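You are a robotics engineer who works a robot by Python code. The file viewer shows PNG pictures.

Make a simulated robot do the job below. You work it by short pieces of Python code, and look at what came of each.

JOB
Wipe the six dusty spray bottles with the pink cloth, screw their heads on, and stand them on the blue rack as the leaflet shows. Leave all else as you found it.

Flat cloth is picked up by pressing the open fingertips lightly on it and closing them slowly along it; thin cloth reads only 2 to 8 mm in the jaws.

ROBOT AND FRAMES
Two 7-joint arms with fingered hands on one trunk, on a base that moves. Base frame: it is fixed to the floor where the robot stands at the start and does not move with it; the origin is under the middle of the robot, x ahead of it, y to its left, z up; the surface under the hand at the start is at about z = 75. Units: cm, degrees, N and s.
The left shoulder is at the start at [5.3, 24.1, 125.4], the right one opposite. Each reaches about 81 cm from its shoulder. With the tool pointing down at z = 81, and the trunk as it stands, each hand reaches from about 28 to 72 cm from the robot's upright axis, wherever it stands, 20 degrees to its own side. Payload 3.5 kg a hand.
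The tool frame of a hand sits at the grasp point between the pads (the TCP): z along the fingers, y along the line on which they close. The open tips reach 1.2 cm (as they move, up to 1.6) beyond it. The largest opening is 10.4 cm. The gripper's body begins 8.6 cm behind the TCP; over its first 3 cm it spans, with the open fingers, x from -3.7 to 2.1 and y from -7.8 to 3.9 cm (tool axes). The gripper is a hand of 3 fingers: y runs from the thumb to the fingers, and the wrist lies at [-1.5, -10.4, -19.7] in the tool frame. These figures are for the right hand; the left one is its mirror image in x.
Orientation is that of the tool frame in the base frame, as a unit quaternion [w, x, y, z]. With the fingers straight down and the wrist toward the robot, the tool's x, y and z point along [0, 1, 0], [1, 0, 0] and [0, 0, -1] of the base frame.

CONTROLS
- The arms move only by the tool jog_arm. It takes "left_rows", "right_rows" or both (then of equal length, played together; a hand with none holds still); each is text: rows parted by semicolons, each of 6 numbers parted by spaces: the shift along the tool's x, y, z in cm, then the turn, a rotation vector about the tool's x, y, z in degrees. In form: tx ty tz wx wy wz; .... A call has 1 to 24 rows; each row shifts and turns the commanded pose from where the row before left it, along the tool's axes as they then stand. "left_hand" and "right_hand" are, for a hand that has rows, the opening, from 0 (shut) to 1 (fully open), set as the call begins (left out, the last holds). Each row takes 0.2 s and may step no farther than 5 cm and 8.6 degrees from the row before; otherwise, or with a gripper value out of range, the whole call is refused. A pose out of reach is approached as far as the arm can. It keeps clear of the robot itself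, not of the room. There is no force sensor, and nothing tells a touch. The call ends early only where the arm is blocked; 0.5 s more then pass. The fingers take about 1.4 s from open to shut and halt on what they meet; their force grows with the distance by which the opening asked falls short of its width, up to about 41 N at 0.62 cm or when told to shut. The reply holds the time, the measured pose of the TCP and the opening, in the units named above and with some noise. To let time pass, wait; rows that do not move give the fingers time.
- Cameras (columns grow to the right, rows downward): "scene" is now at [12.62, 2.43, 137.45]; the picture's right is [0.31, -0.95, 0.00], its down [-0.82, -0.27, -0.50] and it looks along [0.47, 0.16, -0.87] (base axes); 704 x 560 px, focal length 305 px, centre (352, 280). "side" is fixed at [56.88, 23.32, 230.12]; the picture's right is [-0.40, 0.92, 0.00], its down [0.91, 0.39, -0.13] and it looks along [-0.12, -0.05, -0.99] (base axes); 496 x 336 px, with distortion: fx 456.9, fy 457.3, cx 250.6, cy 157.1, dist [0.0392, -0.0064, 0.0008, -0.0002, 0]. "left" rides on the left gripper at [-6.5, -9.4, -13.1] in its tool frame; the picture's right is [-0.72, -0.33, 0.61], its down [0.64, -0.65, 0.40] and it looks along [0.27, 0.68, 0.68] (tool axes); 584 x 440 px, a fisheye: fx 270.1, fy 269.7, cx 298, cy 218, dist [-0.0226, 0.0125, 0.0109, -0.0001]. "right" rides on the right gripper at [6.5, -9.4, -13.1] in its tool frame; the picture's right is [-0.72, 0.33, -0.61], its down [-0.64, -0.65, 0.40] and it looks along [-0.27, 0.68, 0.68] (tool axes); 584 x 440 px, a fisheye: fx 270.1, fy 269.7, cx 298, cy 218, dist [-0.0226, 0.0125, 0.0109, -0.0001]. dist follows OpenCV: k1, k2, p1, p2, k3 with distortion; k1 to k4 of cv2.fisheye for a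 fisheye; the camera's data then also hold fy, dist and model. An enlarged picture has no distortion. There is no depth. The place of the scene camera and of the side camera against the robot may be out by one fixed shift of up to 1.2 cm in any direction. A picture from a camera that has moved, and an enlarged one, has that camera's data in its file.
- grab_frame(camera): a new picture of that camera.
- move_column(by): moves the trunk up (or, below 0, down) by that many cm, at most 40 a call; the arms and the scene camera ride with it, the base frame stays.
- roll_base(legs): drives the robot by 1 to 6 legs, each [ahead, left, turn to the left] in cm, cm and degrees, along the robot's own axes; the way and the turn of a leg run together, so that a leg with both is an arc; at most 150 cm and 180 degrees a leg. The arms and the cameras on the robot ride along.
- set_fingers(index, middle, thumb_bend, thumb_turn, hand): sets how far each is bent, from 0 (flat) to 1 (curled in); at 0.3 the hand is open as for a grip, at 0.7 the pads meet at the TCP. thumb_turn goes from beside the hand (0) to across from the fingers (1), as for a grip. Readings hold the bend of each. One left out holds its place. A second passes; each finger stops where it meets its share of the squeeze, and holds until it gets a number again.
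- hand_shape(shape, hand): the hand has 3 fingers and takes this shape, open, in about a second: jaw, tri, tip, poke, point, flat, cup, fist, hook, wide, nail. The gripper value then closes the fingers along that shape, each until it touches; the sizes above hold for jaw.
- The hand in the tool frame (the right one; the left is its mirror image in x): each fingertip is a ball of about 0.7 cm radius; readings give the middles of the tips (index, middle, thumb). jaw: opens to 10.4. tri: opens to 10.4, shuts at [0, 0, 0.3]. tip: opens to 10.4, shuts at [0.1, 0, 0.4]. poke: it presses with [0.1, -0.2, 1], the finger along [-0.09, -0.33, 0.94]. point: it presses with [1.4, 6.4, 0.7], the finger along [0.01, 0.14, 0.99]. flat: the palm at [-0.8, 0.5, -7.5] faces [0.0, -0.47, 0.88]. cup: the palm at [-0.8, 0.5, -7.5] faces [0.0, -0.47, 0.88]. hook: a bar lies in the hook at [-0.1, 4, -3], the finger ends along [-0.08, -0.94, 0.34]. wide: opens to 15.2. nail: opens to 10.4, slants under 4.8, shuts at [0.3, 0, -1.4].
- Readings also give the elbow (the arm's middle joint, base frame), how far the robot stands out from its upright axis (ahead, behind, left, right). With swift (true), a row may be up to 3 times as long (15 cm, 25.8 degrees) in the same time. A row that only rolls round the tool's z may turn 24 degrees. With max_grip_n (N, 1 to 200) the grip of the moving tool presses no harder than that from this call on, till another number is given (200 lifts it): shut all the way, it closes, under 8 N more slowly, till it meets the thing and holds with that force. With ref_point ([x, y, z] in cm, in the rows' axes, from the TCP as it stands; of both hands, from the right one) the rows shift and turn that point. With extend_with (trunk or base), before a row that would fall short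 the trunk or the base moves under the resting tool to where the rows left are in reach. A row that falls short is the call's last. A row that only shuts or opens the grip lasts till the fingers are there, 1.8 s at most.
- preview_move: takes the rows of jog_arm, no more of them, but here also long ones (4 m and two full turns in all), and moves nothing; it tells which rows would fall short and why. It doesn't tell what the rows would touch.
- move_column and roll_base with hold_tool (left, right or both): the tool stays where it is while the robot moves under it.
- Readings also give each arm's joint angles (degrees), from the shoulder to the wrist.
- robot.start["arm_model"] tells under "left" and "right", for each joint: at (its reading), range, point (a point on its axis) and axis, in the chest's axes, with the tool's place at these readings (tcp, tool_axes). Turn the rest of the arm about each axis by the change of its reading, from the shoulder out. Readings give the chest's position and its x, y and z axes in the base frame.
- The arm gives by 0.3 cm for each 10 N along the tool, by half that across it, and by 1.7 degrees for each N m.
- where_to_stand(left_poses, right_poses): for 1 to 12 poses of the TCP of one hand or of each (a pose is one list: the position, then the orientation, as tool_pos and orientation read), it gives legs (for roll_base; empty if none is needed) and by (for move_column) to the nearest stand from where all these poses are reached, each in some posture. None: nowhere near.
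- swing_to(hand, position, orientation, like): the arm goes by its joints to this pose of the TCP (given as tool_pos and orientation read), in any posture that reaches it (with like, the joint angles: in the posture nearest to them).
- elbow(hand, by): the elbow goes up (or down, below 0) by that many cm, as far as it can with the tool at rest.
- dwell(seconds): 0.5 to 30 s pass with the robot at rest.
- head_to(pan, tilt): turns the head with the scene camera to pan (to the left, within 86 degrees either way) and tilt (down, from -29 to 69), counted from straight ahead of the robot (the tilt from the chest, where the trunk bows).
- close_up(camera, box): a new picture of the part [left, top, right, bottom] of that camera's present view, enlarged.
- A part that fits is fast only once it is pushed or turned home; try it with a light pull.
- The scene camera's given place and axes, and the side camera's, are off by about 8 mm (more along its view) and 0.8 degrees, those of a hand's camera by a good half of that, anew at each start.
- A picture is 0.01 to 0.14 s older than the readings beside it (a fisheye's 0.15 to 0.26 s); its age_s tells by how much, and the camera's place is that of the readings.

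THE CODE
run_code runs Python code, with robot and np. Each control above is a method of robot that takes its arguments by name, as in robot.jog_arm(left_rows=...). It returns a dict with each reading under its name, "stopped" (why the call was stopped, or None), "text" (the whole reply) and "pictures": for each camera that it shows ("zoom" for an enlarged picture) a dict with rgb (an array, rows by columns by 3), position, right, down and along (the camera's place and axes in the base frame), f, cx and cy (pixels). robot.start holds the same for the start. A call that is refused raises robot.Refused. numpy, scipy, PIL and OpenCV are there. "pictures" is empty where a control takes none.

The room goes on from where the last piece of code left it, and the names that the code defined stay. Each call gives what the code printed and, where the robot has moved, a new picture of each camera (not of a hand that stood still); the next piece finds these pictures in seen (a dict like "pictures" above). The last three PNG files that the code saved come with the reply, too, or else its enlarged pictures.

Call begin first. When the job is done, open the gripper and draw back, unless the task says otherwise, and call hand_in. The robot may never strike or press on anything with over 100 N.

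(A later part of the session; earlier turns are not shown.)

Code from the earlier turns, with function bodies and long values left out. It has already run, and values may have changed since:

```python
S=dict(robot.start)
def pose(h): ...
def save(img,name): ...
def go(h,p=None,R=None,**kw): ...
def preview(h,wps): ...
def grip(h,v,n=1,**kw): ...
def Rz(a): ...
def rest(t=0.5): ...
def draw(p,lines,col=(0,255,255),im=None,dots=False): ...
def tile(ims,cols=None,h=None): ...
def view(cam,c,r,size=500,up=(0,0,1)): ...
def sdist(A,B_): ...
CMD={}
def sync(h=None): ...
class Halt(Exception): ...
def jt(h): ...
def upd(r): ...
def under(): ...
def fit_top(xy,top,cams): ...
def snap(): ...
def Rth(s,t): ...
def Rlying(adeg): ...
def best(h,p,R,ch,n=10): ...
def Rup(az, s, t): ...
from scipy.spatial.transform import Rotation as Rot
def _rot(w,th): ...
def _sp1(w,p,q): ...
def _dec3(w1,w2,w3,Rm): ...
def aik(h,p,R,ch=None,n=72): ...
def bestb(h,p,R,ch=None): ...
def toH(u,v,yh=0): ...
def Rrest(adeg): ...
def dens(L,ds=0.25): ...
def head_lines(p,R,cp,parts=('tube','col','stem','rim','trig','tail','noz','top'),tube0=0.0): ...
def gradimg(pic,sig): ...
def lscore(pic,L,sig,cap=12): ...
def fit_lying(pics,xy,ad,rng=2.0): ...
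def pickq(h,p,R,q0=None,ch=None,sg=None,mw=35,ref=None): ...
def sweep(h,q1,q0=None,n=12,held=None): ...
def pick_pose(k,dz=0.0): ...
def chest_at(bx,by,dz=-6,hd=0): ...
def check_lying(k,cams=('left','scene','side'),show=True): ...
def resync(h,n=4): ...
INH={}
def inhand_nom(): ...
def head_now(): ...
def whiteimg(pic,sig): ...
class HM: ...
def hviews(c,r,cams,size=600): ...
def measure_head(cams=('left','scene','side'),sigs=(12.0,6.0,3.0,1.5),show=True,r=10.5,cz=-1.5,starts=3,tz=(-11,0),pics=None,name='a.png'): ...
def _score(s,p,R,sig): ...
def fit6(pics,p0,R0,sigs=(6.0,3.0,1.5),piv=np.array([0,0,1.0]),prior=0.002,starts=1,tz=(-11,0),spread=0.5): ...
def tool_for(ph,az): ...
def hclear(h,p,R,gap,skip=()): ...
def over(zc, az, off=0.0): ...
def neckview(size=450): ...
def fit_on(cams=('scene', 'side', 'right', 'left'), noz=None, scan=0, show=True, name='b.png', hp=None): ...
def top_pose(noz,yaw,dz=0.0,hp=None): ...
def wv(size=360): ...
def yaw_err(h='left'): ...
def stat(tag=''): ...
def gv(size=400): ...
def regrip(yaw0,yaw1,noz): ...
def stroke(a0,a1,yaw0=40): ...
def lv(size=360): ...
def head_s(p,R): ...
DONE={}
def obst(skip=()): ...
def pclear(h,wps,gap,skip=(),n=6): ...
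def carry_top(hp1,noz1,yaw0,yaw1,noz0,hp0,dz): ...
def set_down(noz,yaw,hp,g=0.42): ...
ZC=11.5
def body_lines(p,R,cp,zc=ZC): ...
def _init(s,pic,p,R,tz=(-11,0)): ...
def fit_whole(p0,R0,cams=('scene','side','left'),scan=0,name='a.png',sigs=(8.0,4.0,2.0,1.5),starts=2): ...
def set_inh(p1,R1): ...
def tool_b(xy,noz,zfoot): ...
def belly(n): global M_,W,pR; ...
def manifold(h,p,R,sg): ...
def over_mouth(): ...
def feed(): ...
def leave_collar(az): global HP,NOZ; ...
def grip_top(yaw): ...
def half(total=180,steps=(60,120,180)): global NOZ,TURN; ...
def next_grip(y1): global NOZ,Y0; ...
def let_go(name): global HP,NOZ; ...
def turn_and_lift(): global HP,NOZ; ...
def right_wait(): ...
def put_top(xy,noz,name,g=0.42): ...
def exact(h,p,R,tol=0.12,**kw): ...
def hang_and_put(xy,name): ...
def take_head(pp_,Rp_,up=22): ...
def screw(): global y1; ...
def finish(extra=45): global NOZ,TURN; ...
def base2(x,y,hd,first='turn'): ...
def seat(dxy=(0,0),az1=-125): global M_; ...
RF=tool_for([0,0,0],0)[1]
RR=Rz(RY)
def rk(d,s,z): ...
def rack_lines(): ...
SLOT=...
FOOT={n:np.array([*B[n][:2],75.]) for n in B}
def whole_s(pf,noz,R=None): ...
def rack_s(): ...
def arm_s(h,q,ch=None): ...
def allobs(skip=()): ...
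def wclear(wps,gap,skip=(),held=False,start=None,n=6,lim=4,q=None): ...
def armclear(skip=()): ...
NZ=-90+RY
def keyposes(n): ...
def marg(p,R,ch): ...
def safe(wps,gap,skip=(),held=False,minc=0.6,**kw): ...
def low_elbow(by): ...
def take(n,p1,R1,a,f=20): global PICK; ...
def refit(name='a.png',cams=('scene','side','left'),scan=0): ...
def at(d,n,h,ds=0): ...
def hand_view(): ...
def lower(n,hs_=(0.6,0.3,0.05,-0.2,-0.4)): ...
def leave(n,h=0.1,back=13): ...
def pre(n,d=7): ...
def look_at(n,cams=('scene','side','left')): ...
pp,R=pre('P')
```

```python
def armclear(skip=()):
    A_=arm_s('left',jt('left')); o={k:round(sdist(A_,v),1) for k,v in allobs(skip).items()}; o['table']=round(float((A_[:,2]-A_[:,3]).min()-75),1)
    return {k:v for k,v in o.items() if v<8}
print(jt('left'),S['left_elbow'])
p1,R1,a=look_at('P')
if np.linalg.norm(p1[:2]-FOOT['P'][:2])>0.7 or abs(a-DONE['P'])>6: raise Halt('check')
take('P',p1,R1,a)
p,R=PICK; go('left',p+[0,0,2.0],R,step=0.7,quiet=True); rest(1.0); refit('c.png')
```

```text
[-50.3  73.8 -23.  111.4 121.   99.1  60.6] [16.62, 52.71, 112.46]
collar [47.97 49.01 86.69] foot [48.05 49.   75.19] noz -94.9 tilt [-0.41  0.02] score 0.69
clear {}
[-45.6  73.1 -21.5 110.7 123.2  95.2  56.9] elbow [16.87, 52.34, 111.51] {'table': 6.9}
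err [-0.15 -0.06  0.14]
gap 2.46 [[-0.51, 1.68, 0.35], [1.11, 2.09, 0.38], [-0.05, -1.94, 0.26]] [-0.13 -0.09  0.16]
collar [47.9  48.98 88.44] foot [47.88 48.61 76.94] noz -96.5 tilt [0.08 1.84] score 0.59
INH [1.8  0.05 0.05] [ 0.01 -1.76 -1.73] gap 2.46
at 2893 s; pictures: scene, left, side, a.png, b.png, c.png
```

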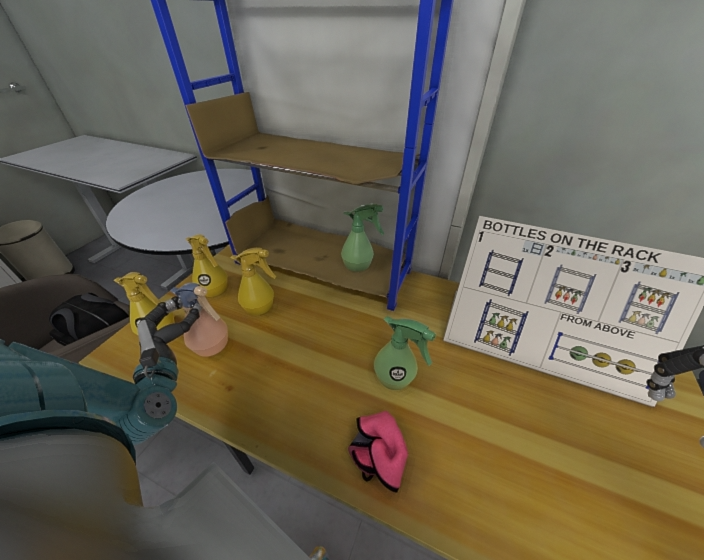

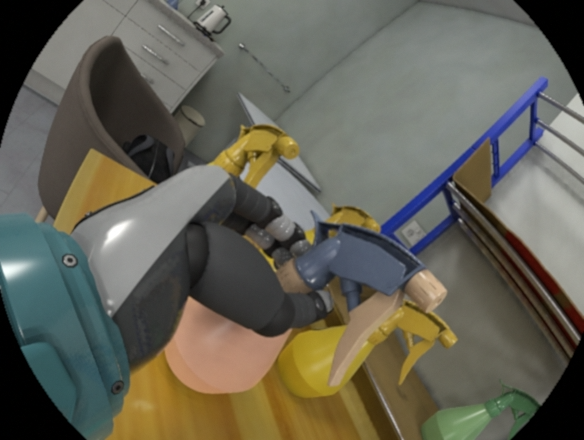

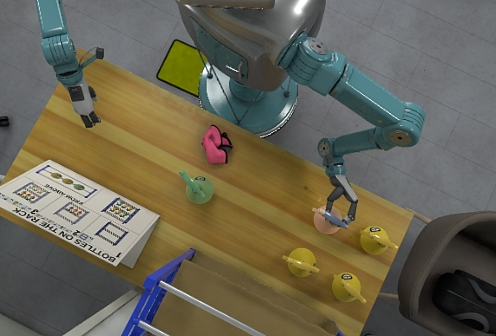

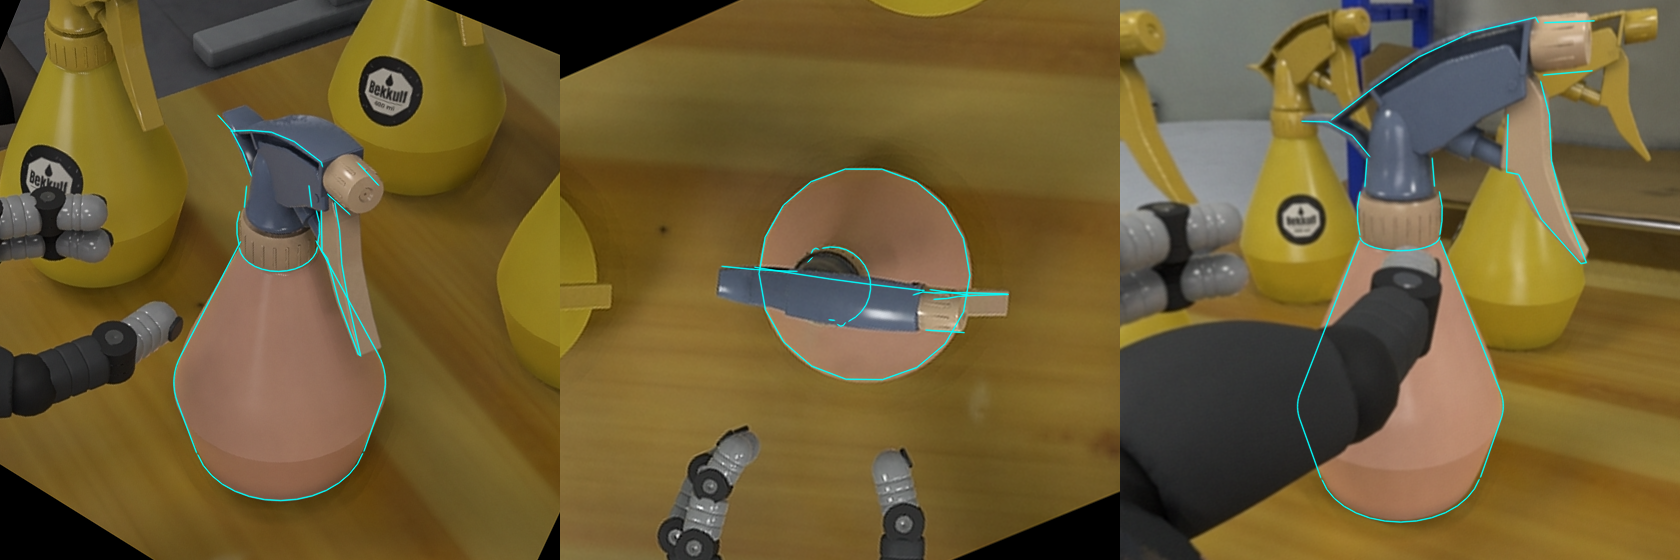

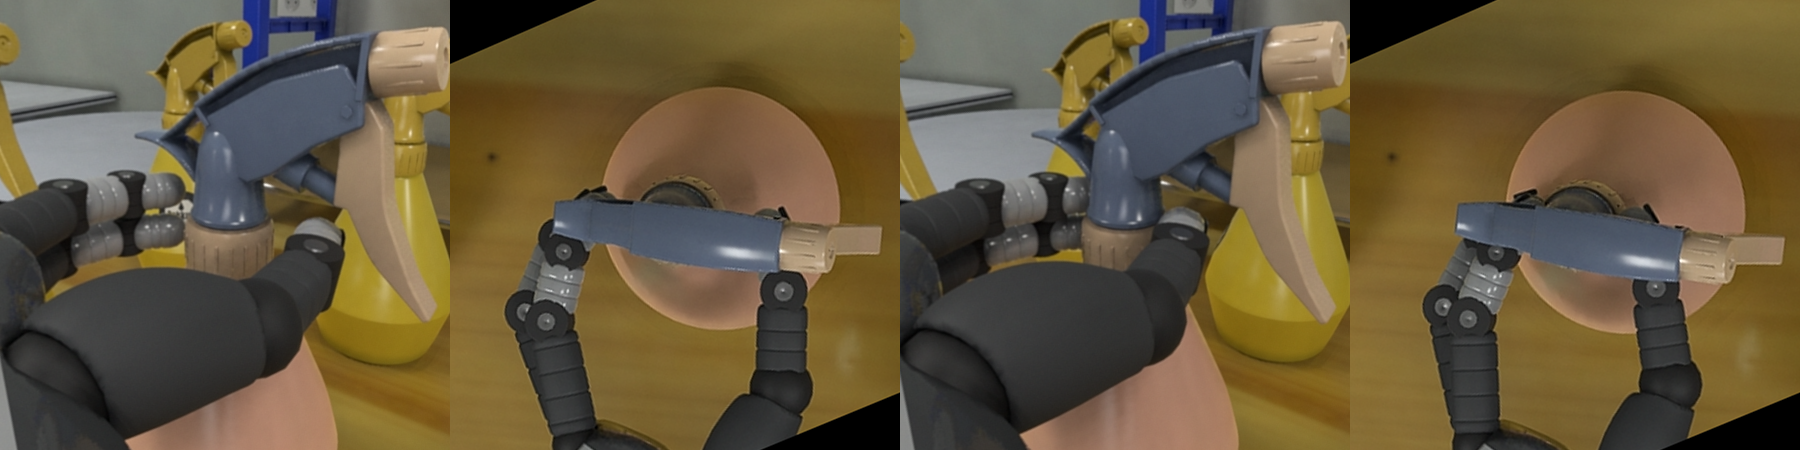

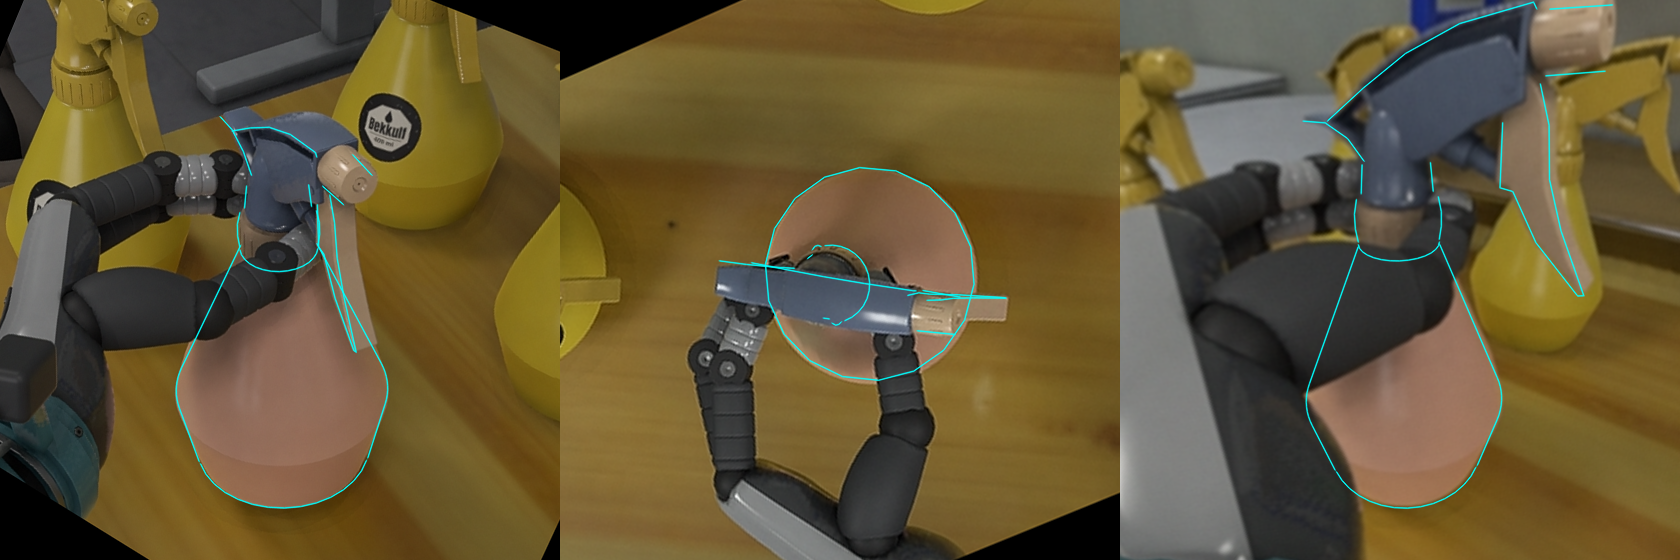

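```python
INH['p'][0]=1.6
wps=[tool_b((49,40),-95,79),tool_b((54,30),-93,83),tool_b((62,29),-93,84.5),tool_b((72,30),NZ,84.5),at(-9,'P',4.2),at(0,'P',2.7)]
print(preview('left',wps)); print(wclear(wps,2.4,('P',),True,n=10))
for q in [bestb('left',*w)[1] for w in wps]: print(q)
```

```text
every row is in reach
left fingertips at the last pose, as now bent (base frame): [[85.3, 38.9, 96.3], [85.4, 39.4, 94.7], [85.1, 35.3, 95.7]]
{'held-bot': (2.0, 5), 'hand-Y3': (1.2, 4), 'held-mid': (3.9, 4), 'held-G1': (1.2, 5)}
(20, [-28, 0, 22, 123, 99, 30, 2])
(17, [-13, 23, -11, 126, 109, 73, -10])
(27, [2, 22, -11, 116, 115, 70, -16])
(44, [19, 21, -9, 95, 118, 61, -14])
(43, [22, 20, 4, 83, 118, 44, -15])
(44, [45, 22, -7, 46, 104, 40, 7])
at 2893 s; pictures: scene, side
```

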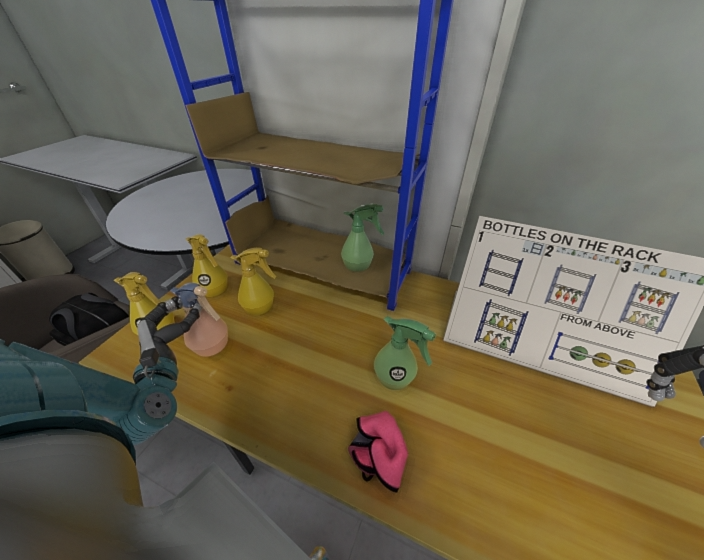

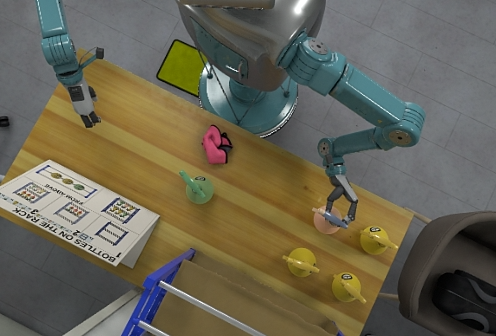

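```python
w1=[tool_b((49,40),-95,79),tool_b((54,30),-93,83),tool_b((62,28.5),-93,84.8),tool_b((72,29.5),NZ,84.8)]
safe(w1,2.4,skip=('P',),held=True,minc=1.5,step=2,astep=3)
w2=[tool_b((77,33.8),NZ,84.8),at(-4.5,'P',4.0,0.6),at(0,'P',2.5,0.7)]
safe(w2,2.4,skip=('P',),held=True,minc=1.5,step=1.3,astep=3)
go('left',*at(0,'P',1.0,0.2),step=0.6,quiet=True); rest()
ph,Rh=head_now(); pics=hviews(ph-2*Rh[:,2]+[0,-4,0],14,('scene','left'),size=700)
save(tile([draw(pic,head_lines(ph,Rh,pic['position'],parts=('col','stem','rim','trig','tail','noz','top'))+body_lines(ph,Rh,pic['position'])) for pic in pics],2),'a.png')
```

```text
clear {}
[ 26.7  37.6 -31.3  95.8 131.2  78.3  -4.3] elbow [30.43, 37.43, 96.82] {'G2': 6.6}
clear {'held-mid': (3.4, 0), 'held-G1': (1.9, 2), 'held-bot': (1.8, 2), 'hand-Y3': (3.6, 1)}
[ 49.7  31.7 -33.3  45.5 123.8  49.3  14.5] elbow [38.37, 31.96, 101.45] {'Y3': 6.2}
at 2903 s; pictures: scene, left, side, a.png
```

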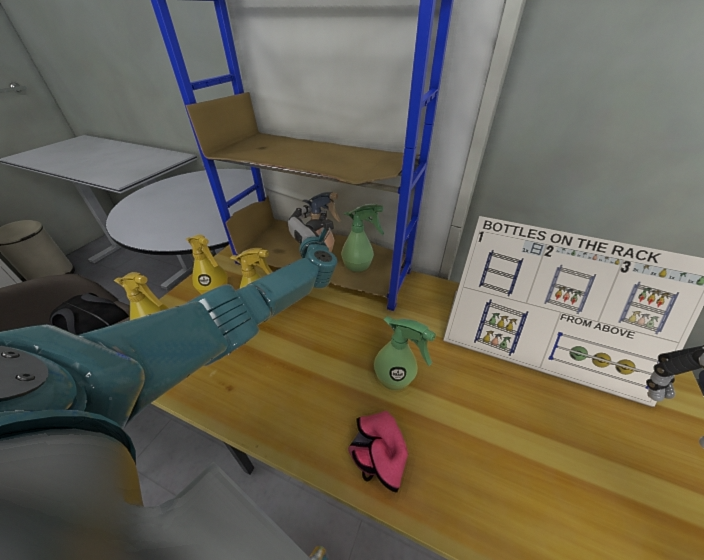

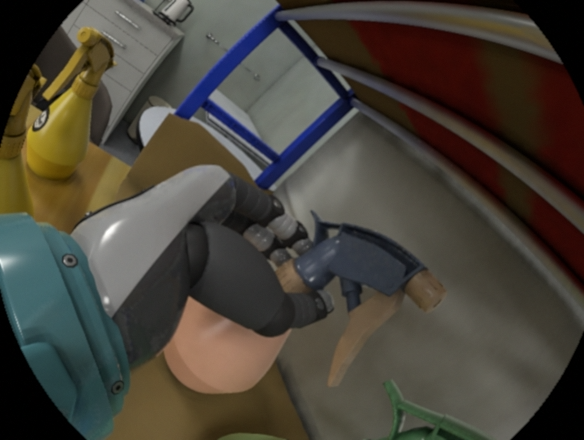

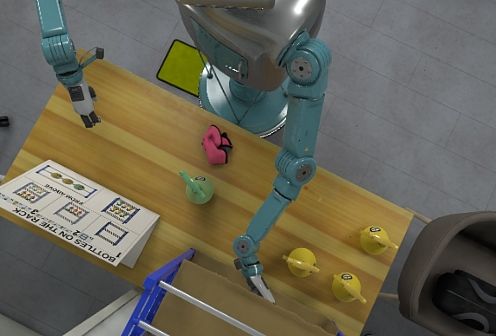

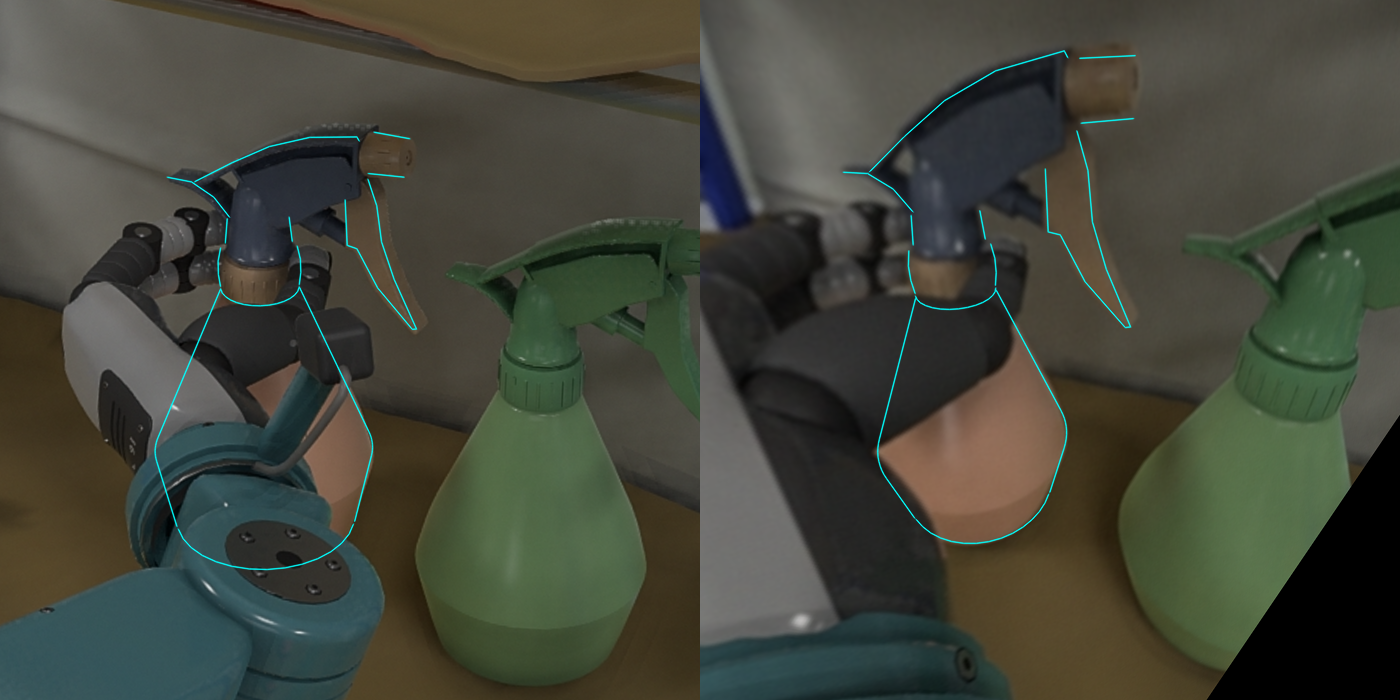

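```python
def touch(n,h0=0.55,hmin=-0.6):
    go('left',*at(0,n,h0+0.25),step=0.3,quiet=True); rest(); e0=[(pose('left')[0]-CMD['left'][0])[2]]; h=h0
    while h>=hmin:
        go('left',*at(0,n,h),step=0.25,quiet=True); rest()
        e=pose('left')[0]-CMD['left'][0]; print(round(h,2),e,yaw_err(),S['left_finger_gap'])
        if e[2]-np.mean(e0)>0.19: return h+(e[2]-np.mean(e0))-0.05
        if len(e0)<2: e0.append(e[2])
        h-=0.2
    raise Halt('no touch')
def leave(n,h=0.1,out=None):
    go('left',*at(0,n,h),step=0.25,quiet=True); rest()
    grip('left',0.3,1); grip('left',0.46,1); rest()
    p,R=CMD['left']; b=-RR[:,0]
    FOOT[n]=SLOT[n].copy(); DONE[n]=NZ
    go('left',p+3.5*b,R,step=1,quiet=True)
    safe([(p+13*b+[0,0,1.0],R)] if out is None else [(p+RR@np.array(o,float),R) for o in out],4.8,step=2.5); rest(1.0)
    p1,R1,a=fit_whole(SLOT[n]+[0,0,ZC+0.3],Rz(NZ),cams=('scene','left'),scan=9,name='a.png')
    FOOT[n]=np.array([*(p1-ZC/2*R1[:,2])[:2],SLOT[n][2]]); DONE[n]=a
h=touch('P'); print('h',h)
leave('P',h,out=[(-6,-1,2.5),(-8,-4.5,4.5),(-13,-9.5,5.5),(-18,-10,7)])
```

```text
0.55 [-0.04 -0.03  0.  ] [-0.14  0.21 -0.01] 2.47
0.35 [-0.02 -0.21  0.04] [-0.06  0.04 -0.09] 2.47
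0.15 [ 0.   -0.02  0.12] [-0.06  0.04 -0.09] 2.47
-0.05 [-0.08 -0.13  0.1 ] [-0.06  0.04 -0.09] 2.47
-0.25 [-0.03 -0.08  0.15] [ 0.02  0.04 -0.01] 2.47
-0.45 [-0.03 -0.07  0.31] [ 0.02 -0.12 -0.01] 2.47
h -0.19500000000000028
clear {'hand-P': (2.2, 0), 'hand-Y3': (3.1, 0)}
[ 19.3  40.3 -29.8 111.3 130.7  86.4  -9.5] elbow [27.52, 38.97, 96.65] {}
collar [84.66 36.99 91.67] foot [84.88 37.12 80.17] noz -94.2 tilt [-1.09 -0.61] score 0.53
at 2918 s; pictures: scene, left, side, a.png
```

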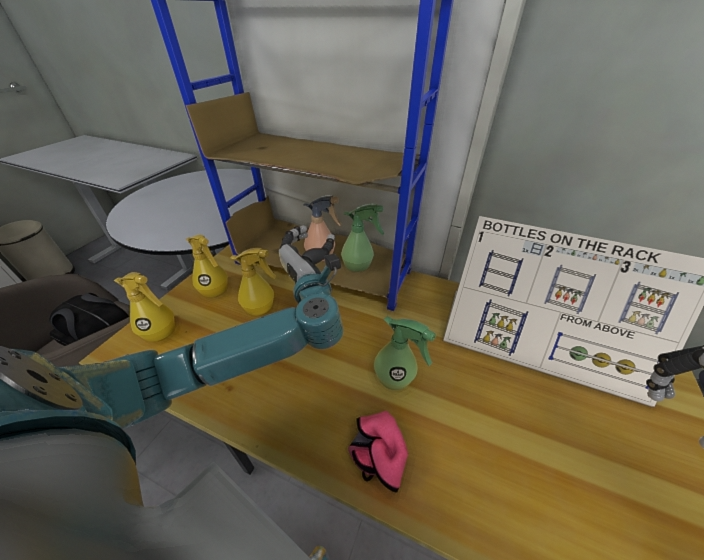

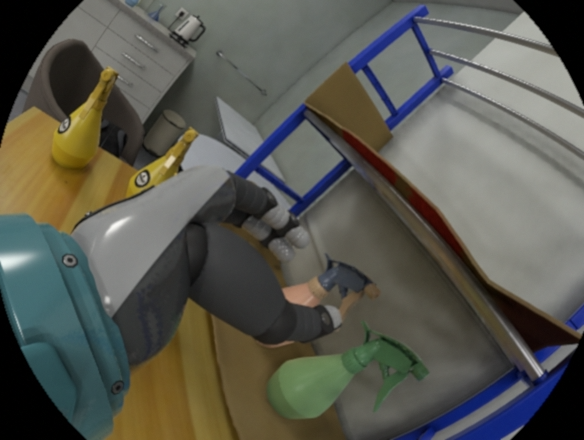

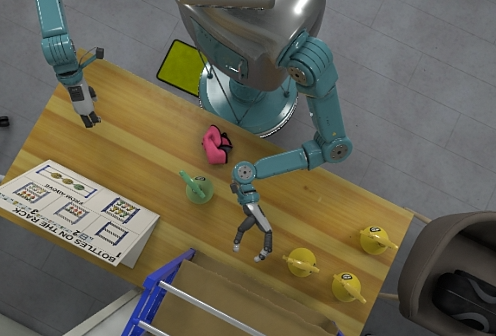

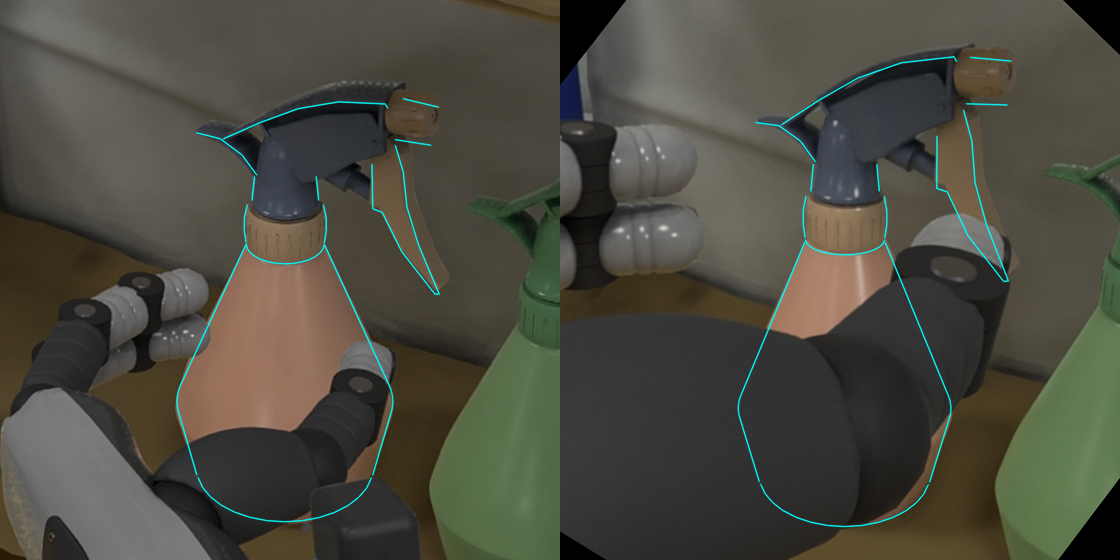

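```python
INH['p'],INH['R']=inhand_nom()
for n in ('Y3','Y1','Y2','G2'):
    res=[]
    for bx in (3,-3):
      for by in (2,8,14,20,26,32):
        for hd in (-35,-25,-15,-5):
            for dz in (-6,0,6):
                ch=chest_at(bx,by,dz,hd); m=[marg(p,R,ch) for p,R in keyposes(n)]; res.append((min(m),bx,by,hd,dz,m))
    res.sort(reverse=True); print(n); [print('  ',r) for r in res[:7]]
    print('   at 3,14,-20:',[[marg(p,R,chest_at(3,14,dz,-20)) for p,R in keyposes(n)] for dz in (-6,0,6,12)])
```

```text
Y3
   (36, 3, 20, -35, 0, [36, 41, 43, 46])
   (36, 3, 14, -35, 0, [36, 45, 46, 41])
   (35, -3, 26, -35, -6, [35, 39, 43, 36])
   (35, -3, 20, -35, -6, [35, 44, 41, 35])
   (33, 3, 26, -25, -6, [33, 37, 37, 47])
   (33, 3, 26, -35, 0, [33, 36, 42, 47])
   (33, 3, 8, -25, -6, [33, 45, 34, 43])
   at 3,14,-20: [[33, 45, 40, 42], [43, 46, 49, -1], [43, 45, 53, -1], [40, 27, 52, -1]]
Y1
   (34, -3, 14, -25, 6, [35, 44, 34, 39])
   (34, -3, 8, -15, 6, [45, 47, 35, 34])
   (33, -3, 8, -15, 0, [39, 48, 33, 33])
   (32, 3, 2, -5, 6, [47, 37, 32, 32])
   (30, -3, 20, -25, 6, [33, 43, 30, 34])
   (30, -3, 14, -25, 0, [30, 38, 31, 38])
   (30, -3, 8, -15, -6, [36, 45, 30, 31])
   at 3,14,-20: [[22, 31, 25, 33], [27, 34, 26, 35], [32, 40, 28, 36], [43, 39, 32, 37]]
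Y2
   (35, -3, 26, -25, 6, [58, 43, 35, 39])
   (33, -3, 20, -15, 0, [63, 52, 33, 33])
   (32, -3, 32, -35, 6, [47, 56, 32, 43])
   (32, -3, 32, -35, 0, [40, 51, 32, 41])
   (32, -3, 26, -25, 0, [49, 63, 32, 38])
   (31, -3, 32, -25, 6, [58, 50, 31, 31])
   (31, -3, 26, -25, -6, [44, 56, 31, 36])
   at 3,14,-20: [[43, 53, 18, 32], [48, 60, 18, 35], [44, 30, 20, 38], [-1, -1, 24, 41]]
G2
   (22, -3, 26, -35, -6, [24, 24, 22, 38])
   (21, -3, 26, -35, 0, [22, 21, 22, 39])
   (19, -3, 20, -25, -6, [26, 26, 19, 38])
   (18, 3, 20, -15, -6, [22, 18, 21, 31])
   (18, -3, 26, -25, -6, [20, 18, 27, 38])
   (18, -3, 20, -15, -6, [23, 18, 23, 37])
   (18, -3, 20, -25, 0, [25, 23, 18, 40])
   at 3,14,-20: [[30, 28, 8, 25], [29, 27, 7, 26], [26, 23, 11, 32], [18, -1, 18, 41]]
at 2918 s; pictures: none, as the robot has not moved
```

```python
safe([((55,28,103),RF)],4.8,step=3)
base2(3,14,-20,first='turn'); upd(robot.head_to(pan=35,tilt=42)); print(pose('left')[0],pose('right')[0])
pp,R=pre('Y3',8)
safe([(pp+[-1,-3,7],R),(pp,R)],4.8,step=3)
p1,R1,a=look_at('Y3')
```

```text
clear {}
[  3.5  40.7 -26.6 136.4 122.4  99.2 -17.8] elbow [21.22, 40.87, 95.76] {}
base [2.67, 13.59, -20.5] None
[ 57.16  34.94 103.25] [ 42.87 -19.98  99.99]
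clear {}
[-13.1  43.2 -22.6 110.6 118.7  91.   17.2] elbow [18.95, 54.45, 97.3] {'table': 6.6}
collar [63.5  46.26 86.83] foot [63.66 46.31 75.33] noz -88.4 tilt [-0.77 -0.22] score 0.68
at 2926 s; pictures: scene, right, left, side, a.png
```

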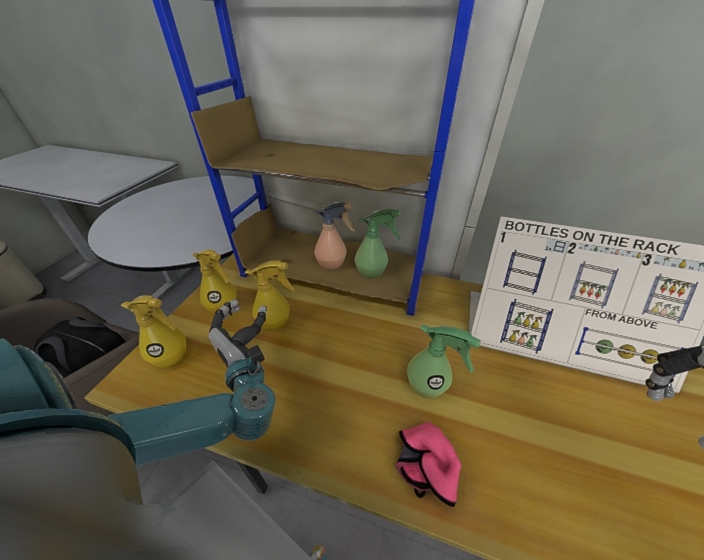

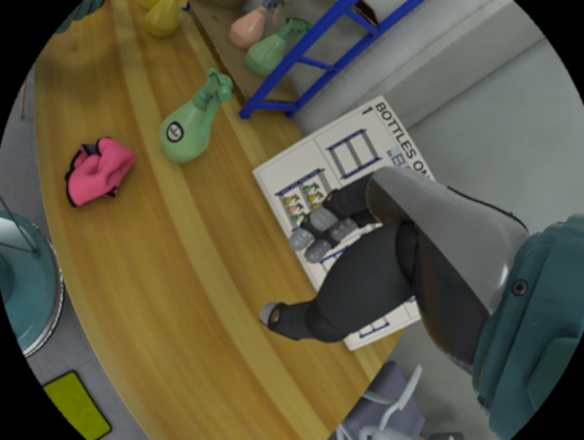

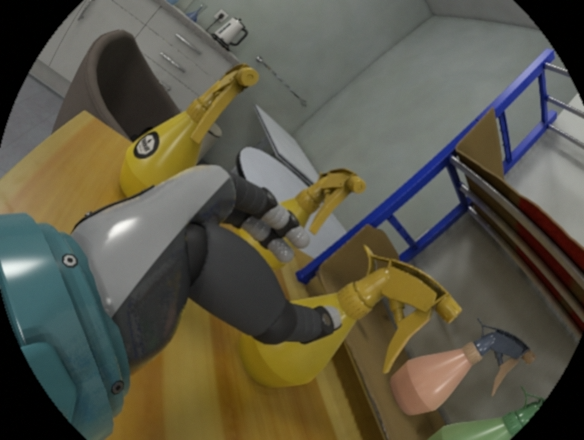

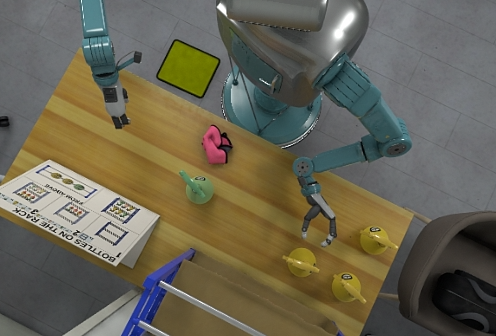

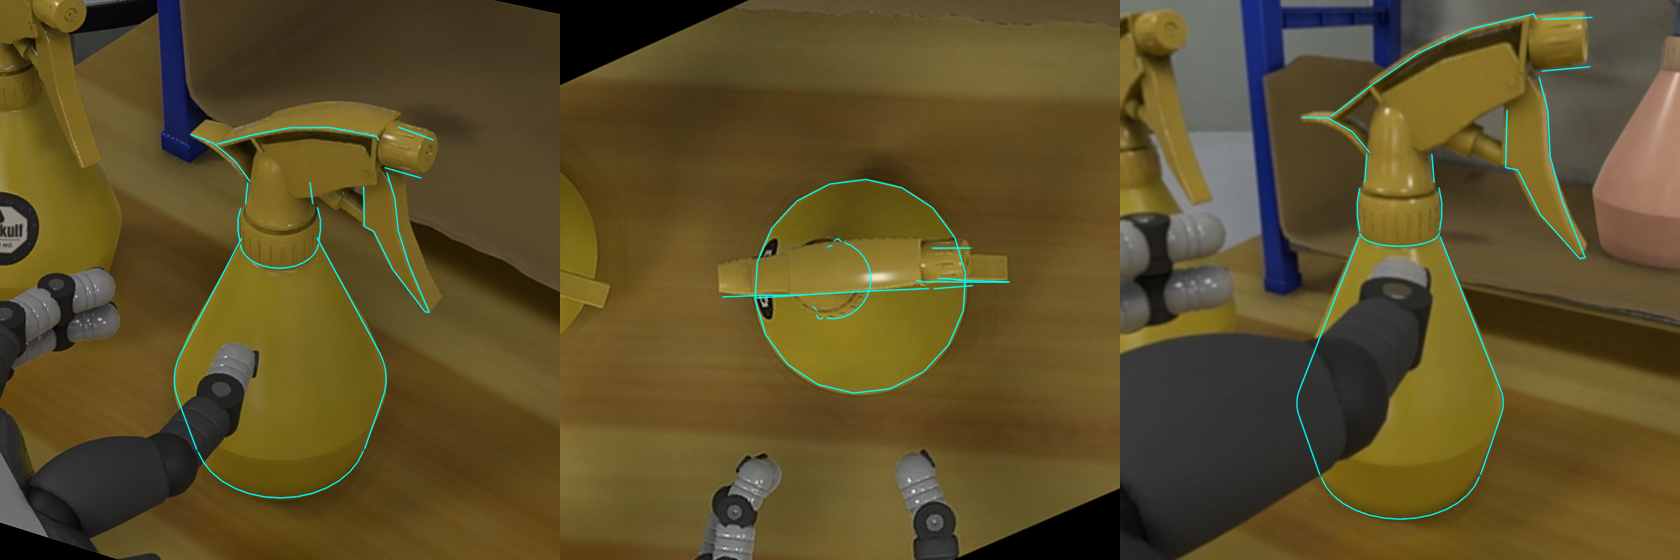

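```python
take('Y3',p1,R1,a)
p,R=PICK; go('left',p+[0,0,2.0],R,step=0.7,quiet=True); rest(1.0); refit('a.png')
wps=[tool_b((64,46.3),-90,82.9),at(-15,'Y3',2.8,-1.5),at(-7,'Y3',2.6,0.4),at(0,'Y3',2.4,0.6)]
print(preview('left',wps)); print(wclear(wps,2.4,('Y3',),True,n=10))
```

```text
clear {}
[ -7.2  42.7 -21.6 105.3 121.4  86.2  15.9] elbow [21.1, 53.33, 96.91] {'table': 6.7}
err [-0.01  0.16 -0.05]
gap 2.39 [[-0.54, 1.66, 0.39], [1.08, 2.0, 0.38], [0.03, -2.16, 0.26]] [ 0.03  0.07 -0.02]
collar [63.42 46.07 88.79] foot [63.62 45.71 77.3 ] noz -90.3 tilt [-0.99  1.8 ] score 0.56
INH [ 1.45 -0.28 -0.09] [ 1.14 -1.82 -1.92] gap 2.38
every row is in reach
left fingertips at the last pose, as now bent (base frame): [[86.3, 52.0, 96.1], [86.3, 52.2, 94.4], [86.1, 48.2, 95.5]]
{'hand-Y2': (2.7, 2), 'held-bot': (1.7, 3), 'held-P': (2.1, 3)}
at 2933 s; pictures: scene, left, side, b.png, a.png
```

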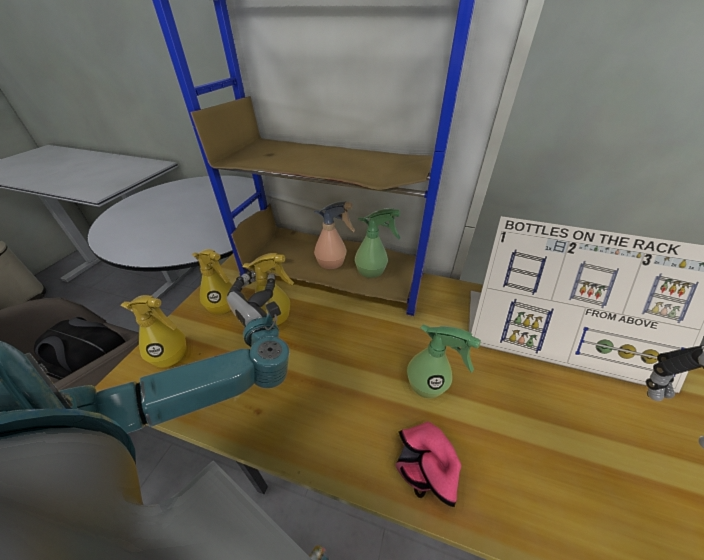

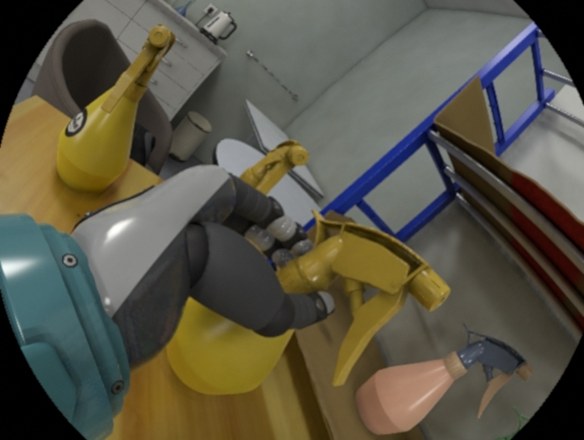

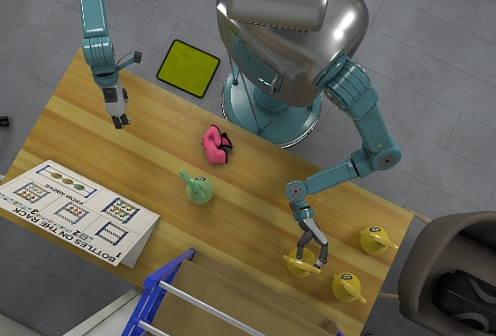

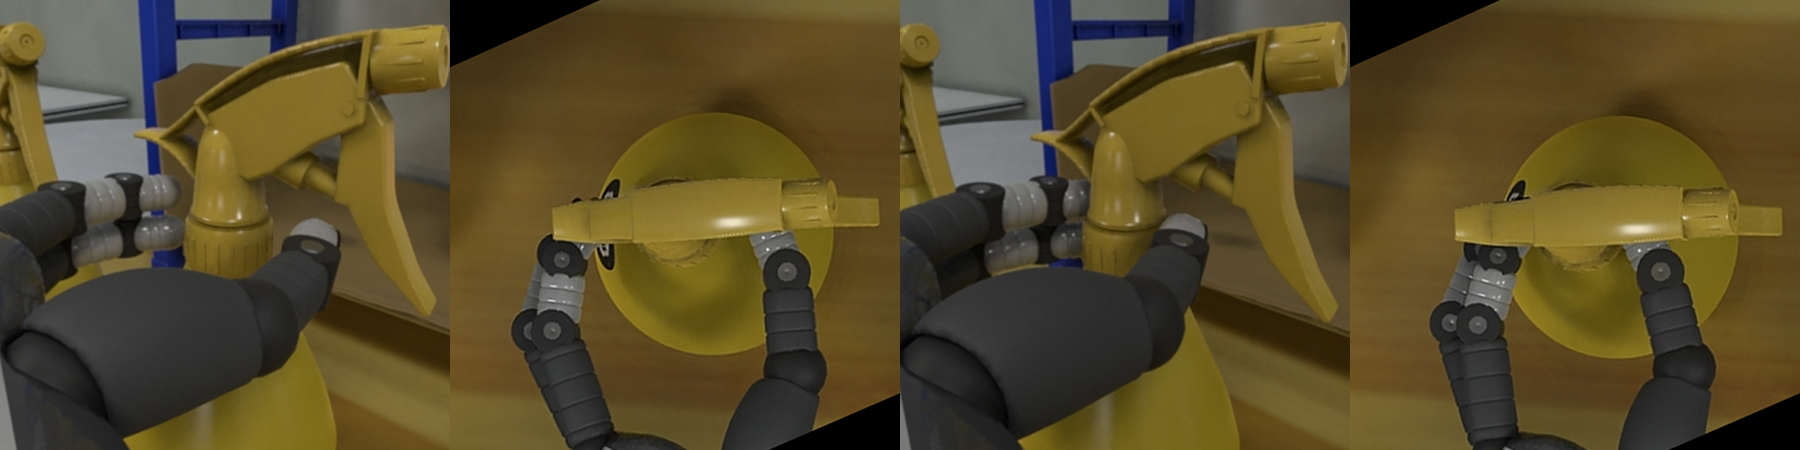

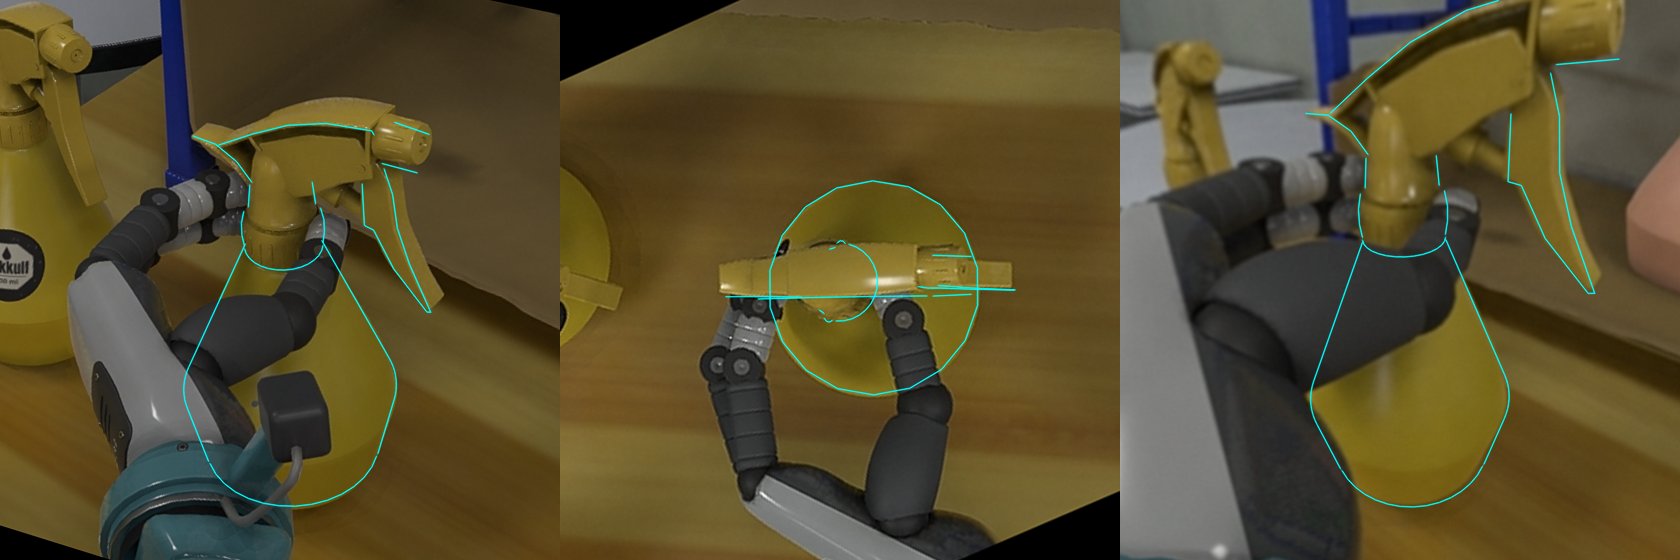

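```python
safe(wps,2.4,skip=('Y3',),held=True,minc=1.5,step=1.6,astep=3)
go('left',*at(0,'Y3',1.0,0.2),step=0.6,quiet=True)
h=touch('Y3'); print('h',h); save(hand_view(),'b.png')
leave('Y3',h,out=[(-7,-0.5,1.0),(-15,-3.5,3)])
```

```text
clear {'hand-Y2': (2.7, 2), 'held-bot': (1.7, 3), 'held-P': (2.1, 3)}
[ 43.4  37.  -24.9  49.2 124.9  48.3  11.9] elbow [39.08, 44.27, 101.0] {}
0.55 [-0.06  0.   -0.14] [-0.15 -0.1  -0.12] 2.5
0.35 [ 0.    0.08 -0.16] [-0.15 -0.1  -0.12] 2.5
0.15 [ 0.1  -0.03  0.08] [-0.15 -0.1  -0.12] 2.5
h 0.3299999999999969
clear {'hand-Y3': (2.2, 0)}
[  8.7  48.8 -17.5 101.1 135.3  75.5   2.6] elbow [28.22, 53.62, 99.08] {}
collar [85.23 49.51 91.79] foot [85.68 49.67 80.3 ] noz -90.9 tilt [-2.26 -0.75] score 0.71
at 2950 s; pictures: scene, left, side, b.png, a.png
```

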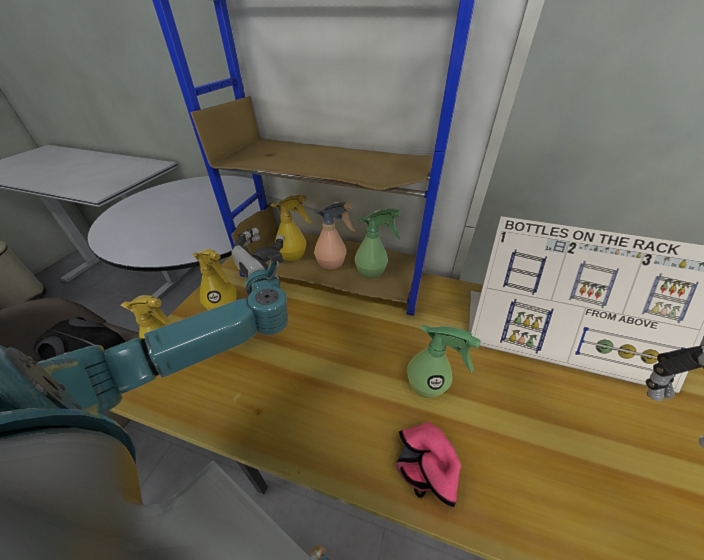

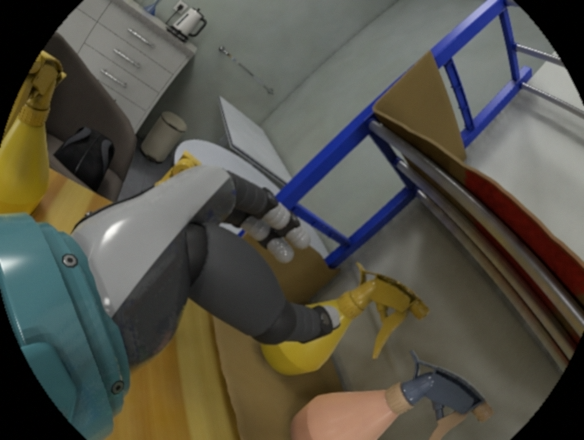

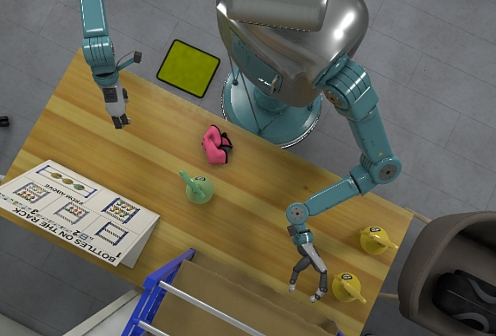

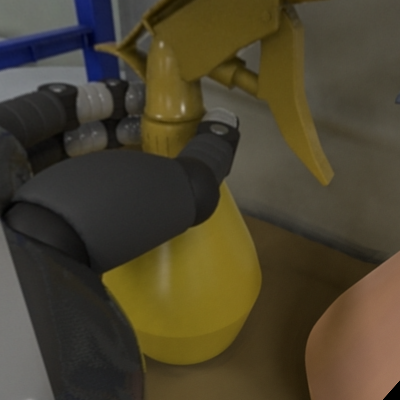

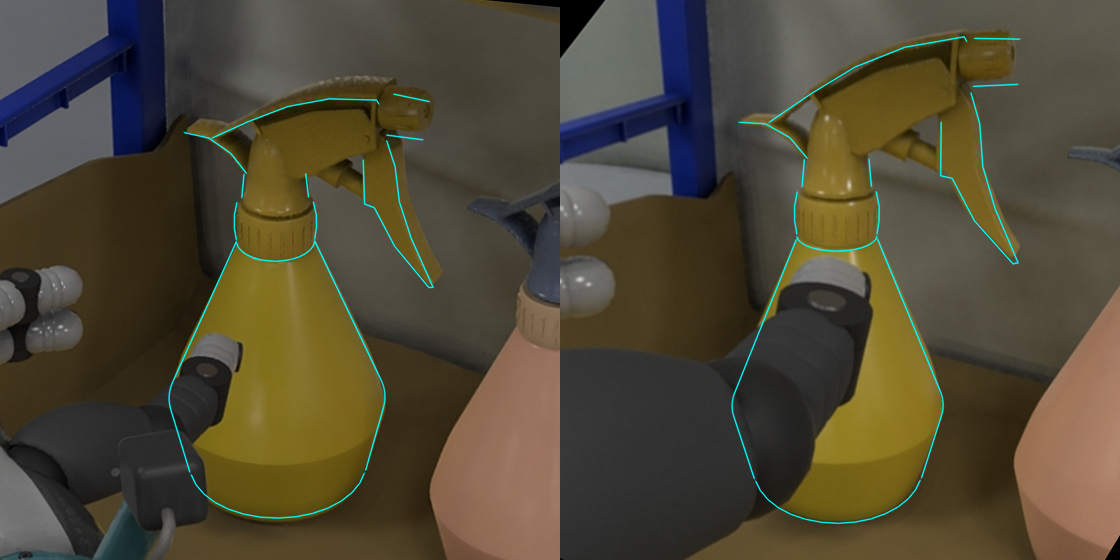

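```python
safe([((60,44,97),RF)],4.8,step=3)
upd(robot.move_column(by=7)); rest(); sync(); print(pose('left')[0],pose('right')[0],S['chest position'])
upd(robot.head_to(pan=45,tilt=42))
pp,R=pre('Y1',7)
safe([((48,47,93),R),((41.5,54,89),R),(pp,R)],4.8,step=3)
p1,R1,a=look_at('Y1')
```

```text
clear {}
[ -6.4  47.7 -17.1 122.2 128.   91.5   1.5] elbow [22.58, 55.21, 98.81] {}
[ 59.97  44.07 103.83] [ 43.02 -19.92 107.  ] [5.53, 12.65, 126.7]
clear {'hand-Y1': (3.9, 2)}
[-48.9  31.5   9.4  88.8  91.4  60.6  59.9] elbow [3.81, 56.25, 109.03] {'table': 6.9}
collar [47.72 65.27 86.88] foot [47.85 65.29 75.38] noz -92.6 tilt [-0.66 -0.11] score 0.67
at 2959 s; pictures: scene, right, left, side, a.png
```

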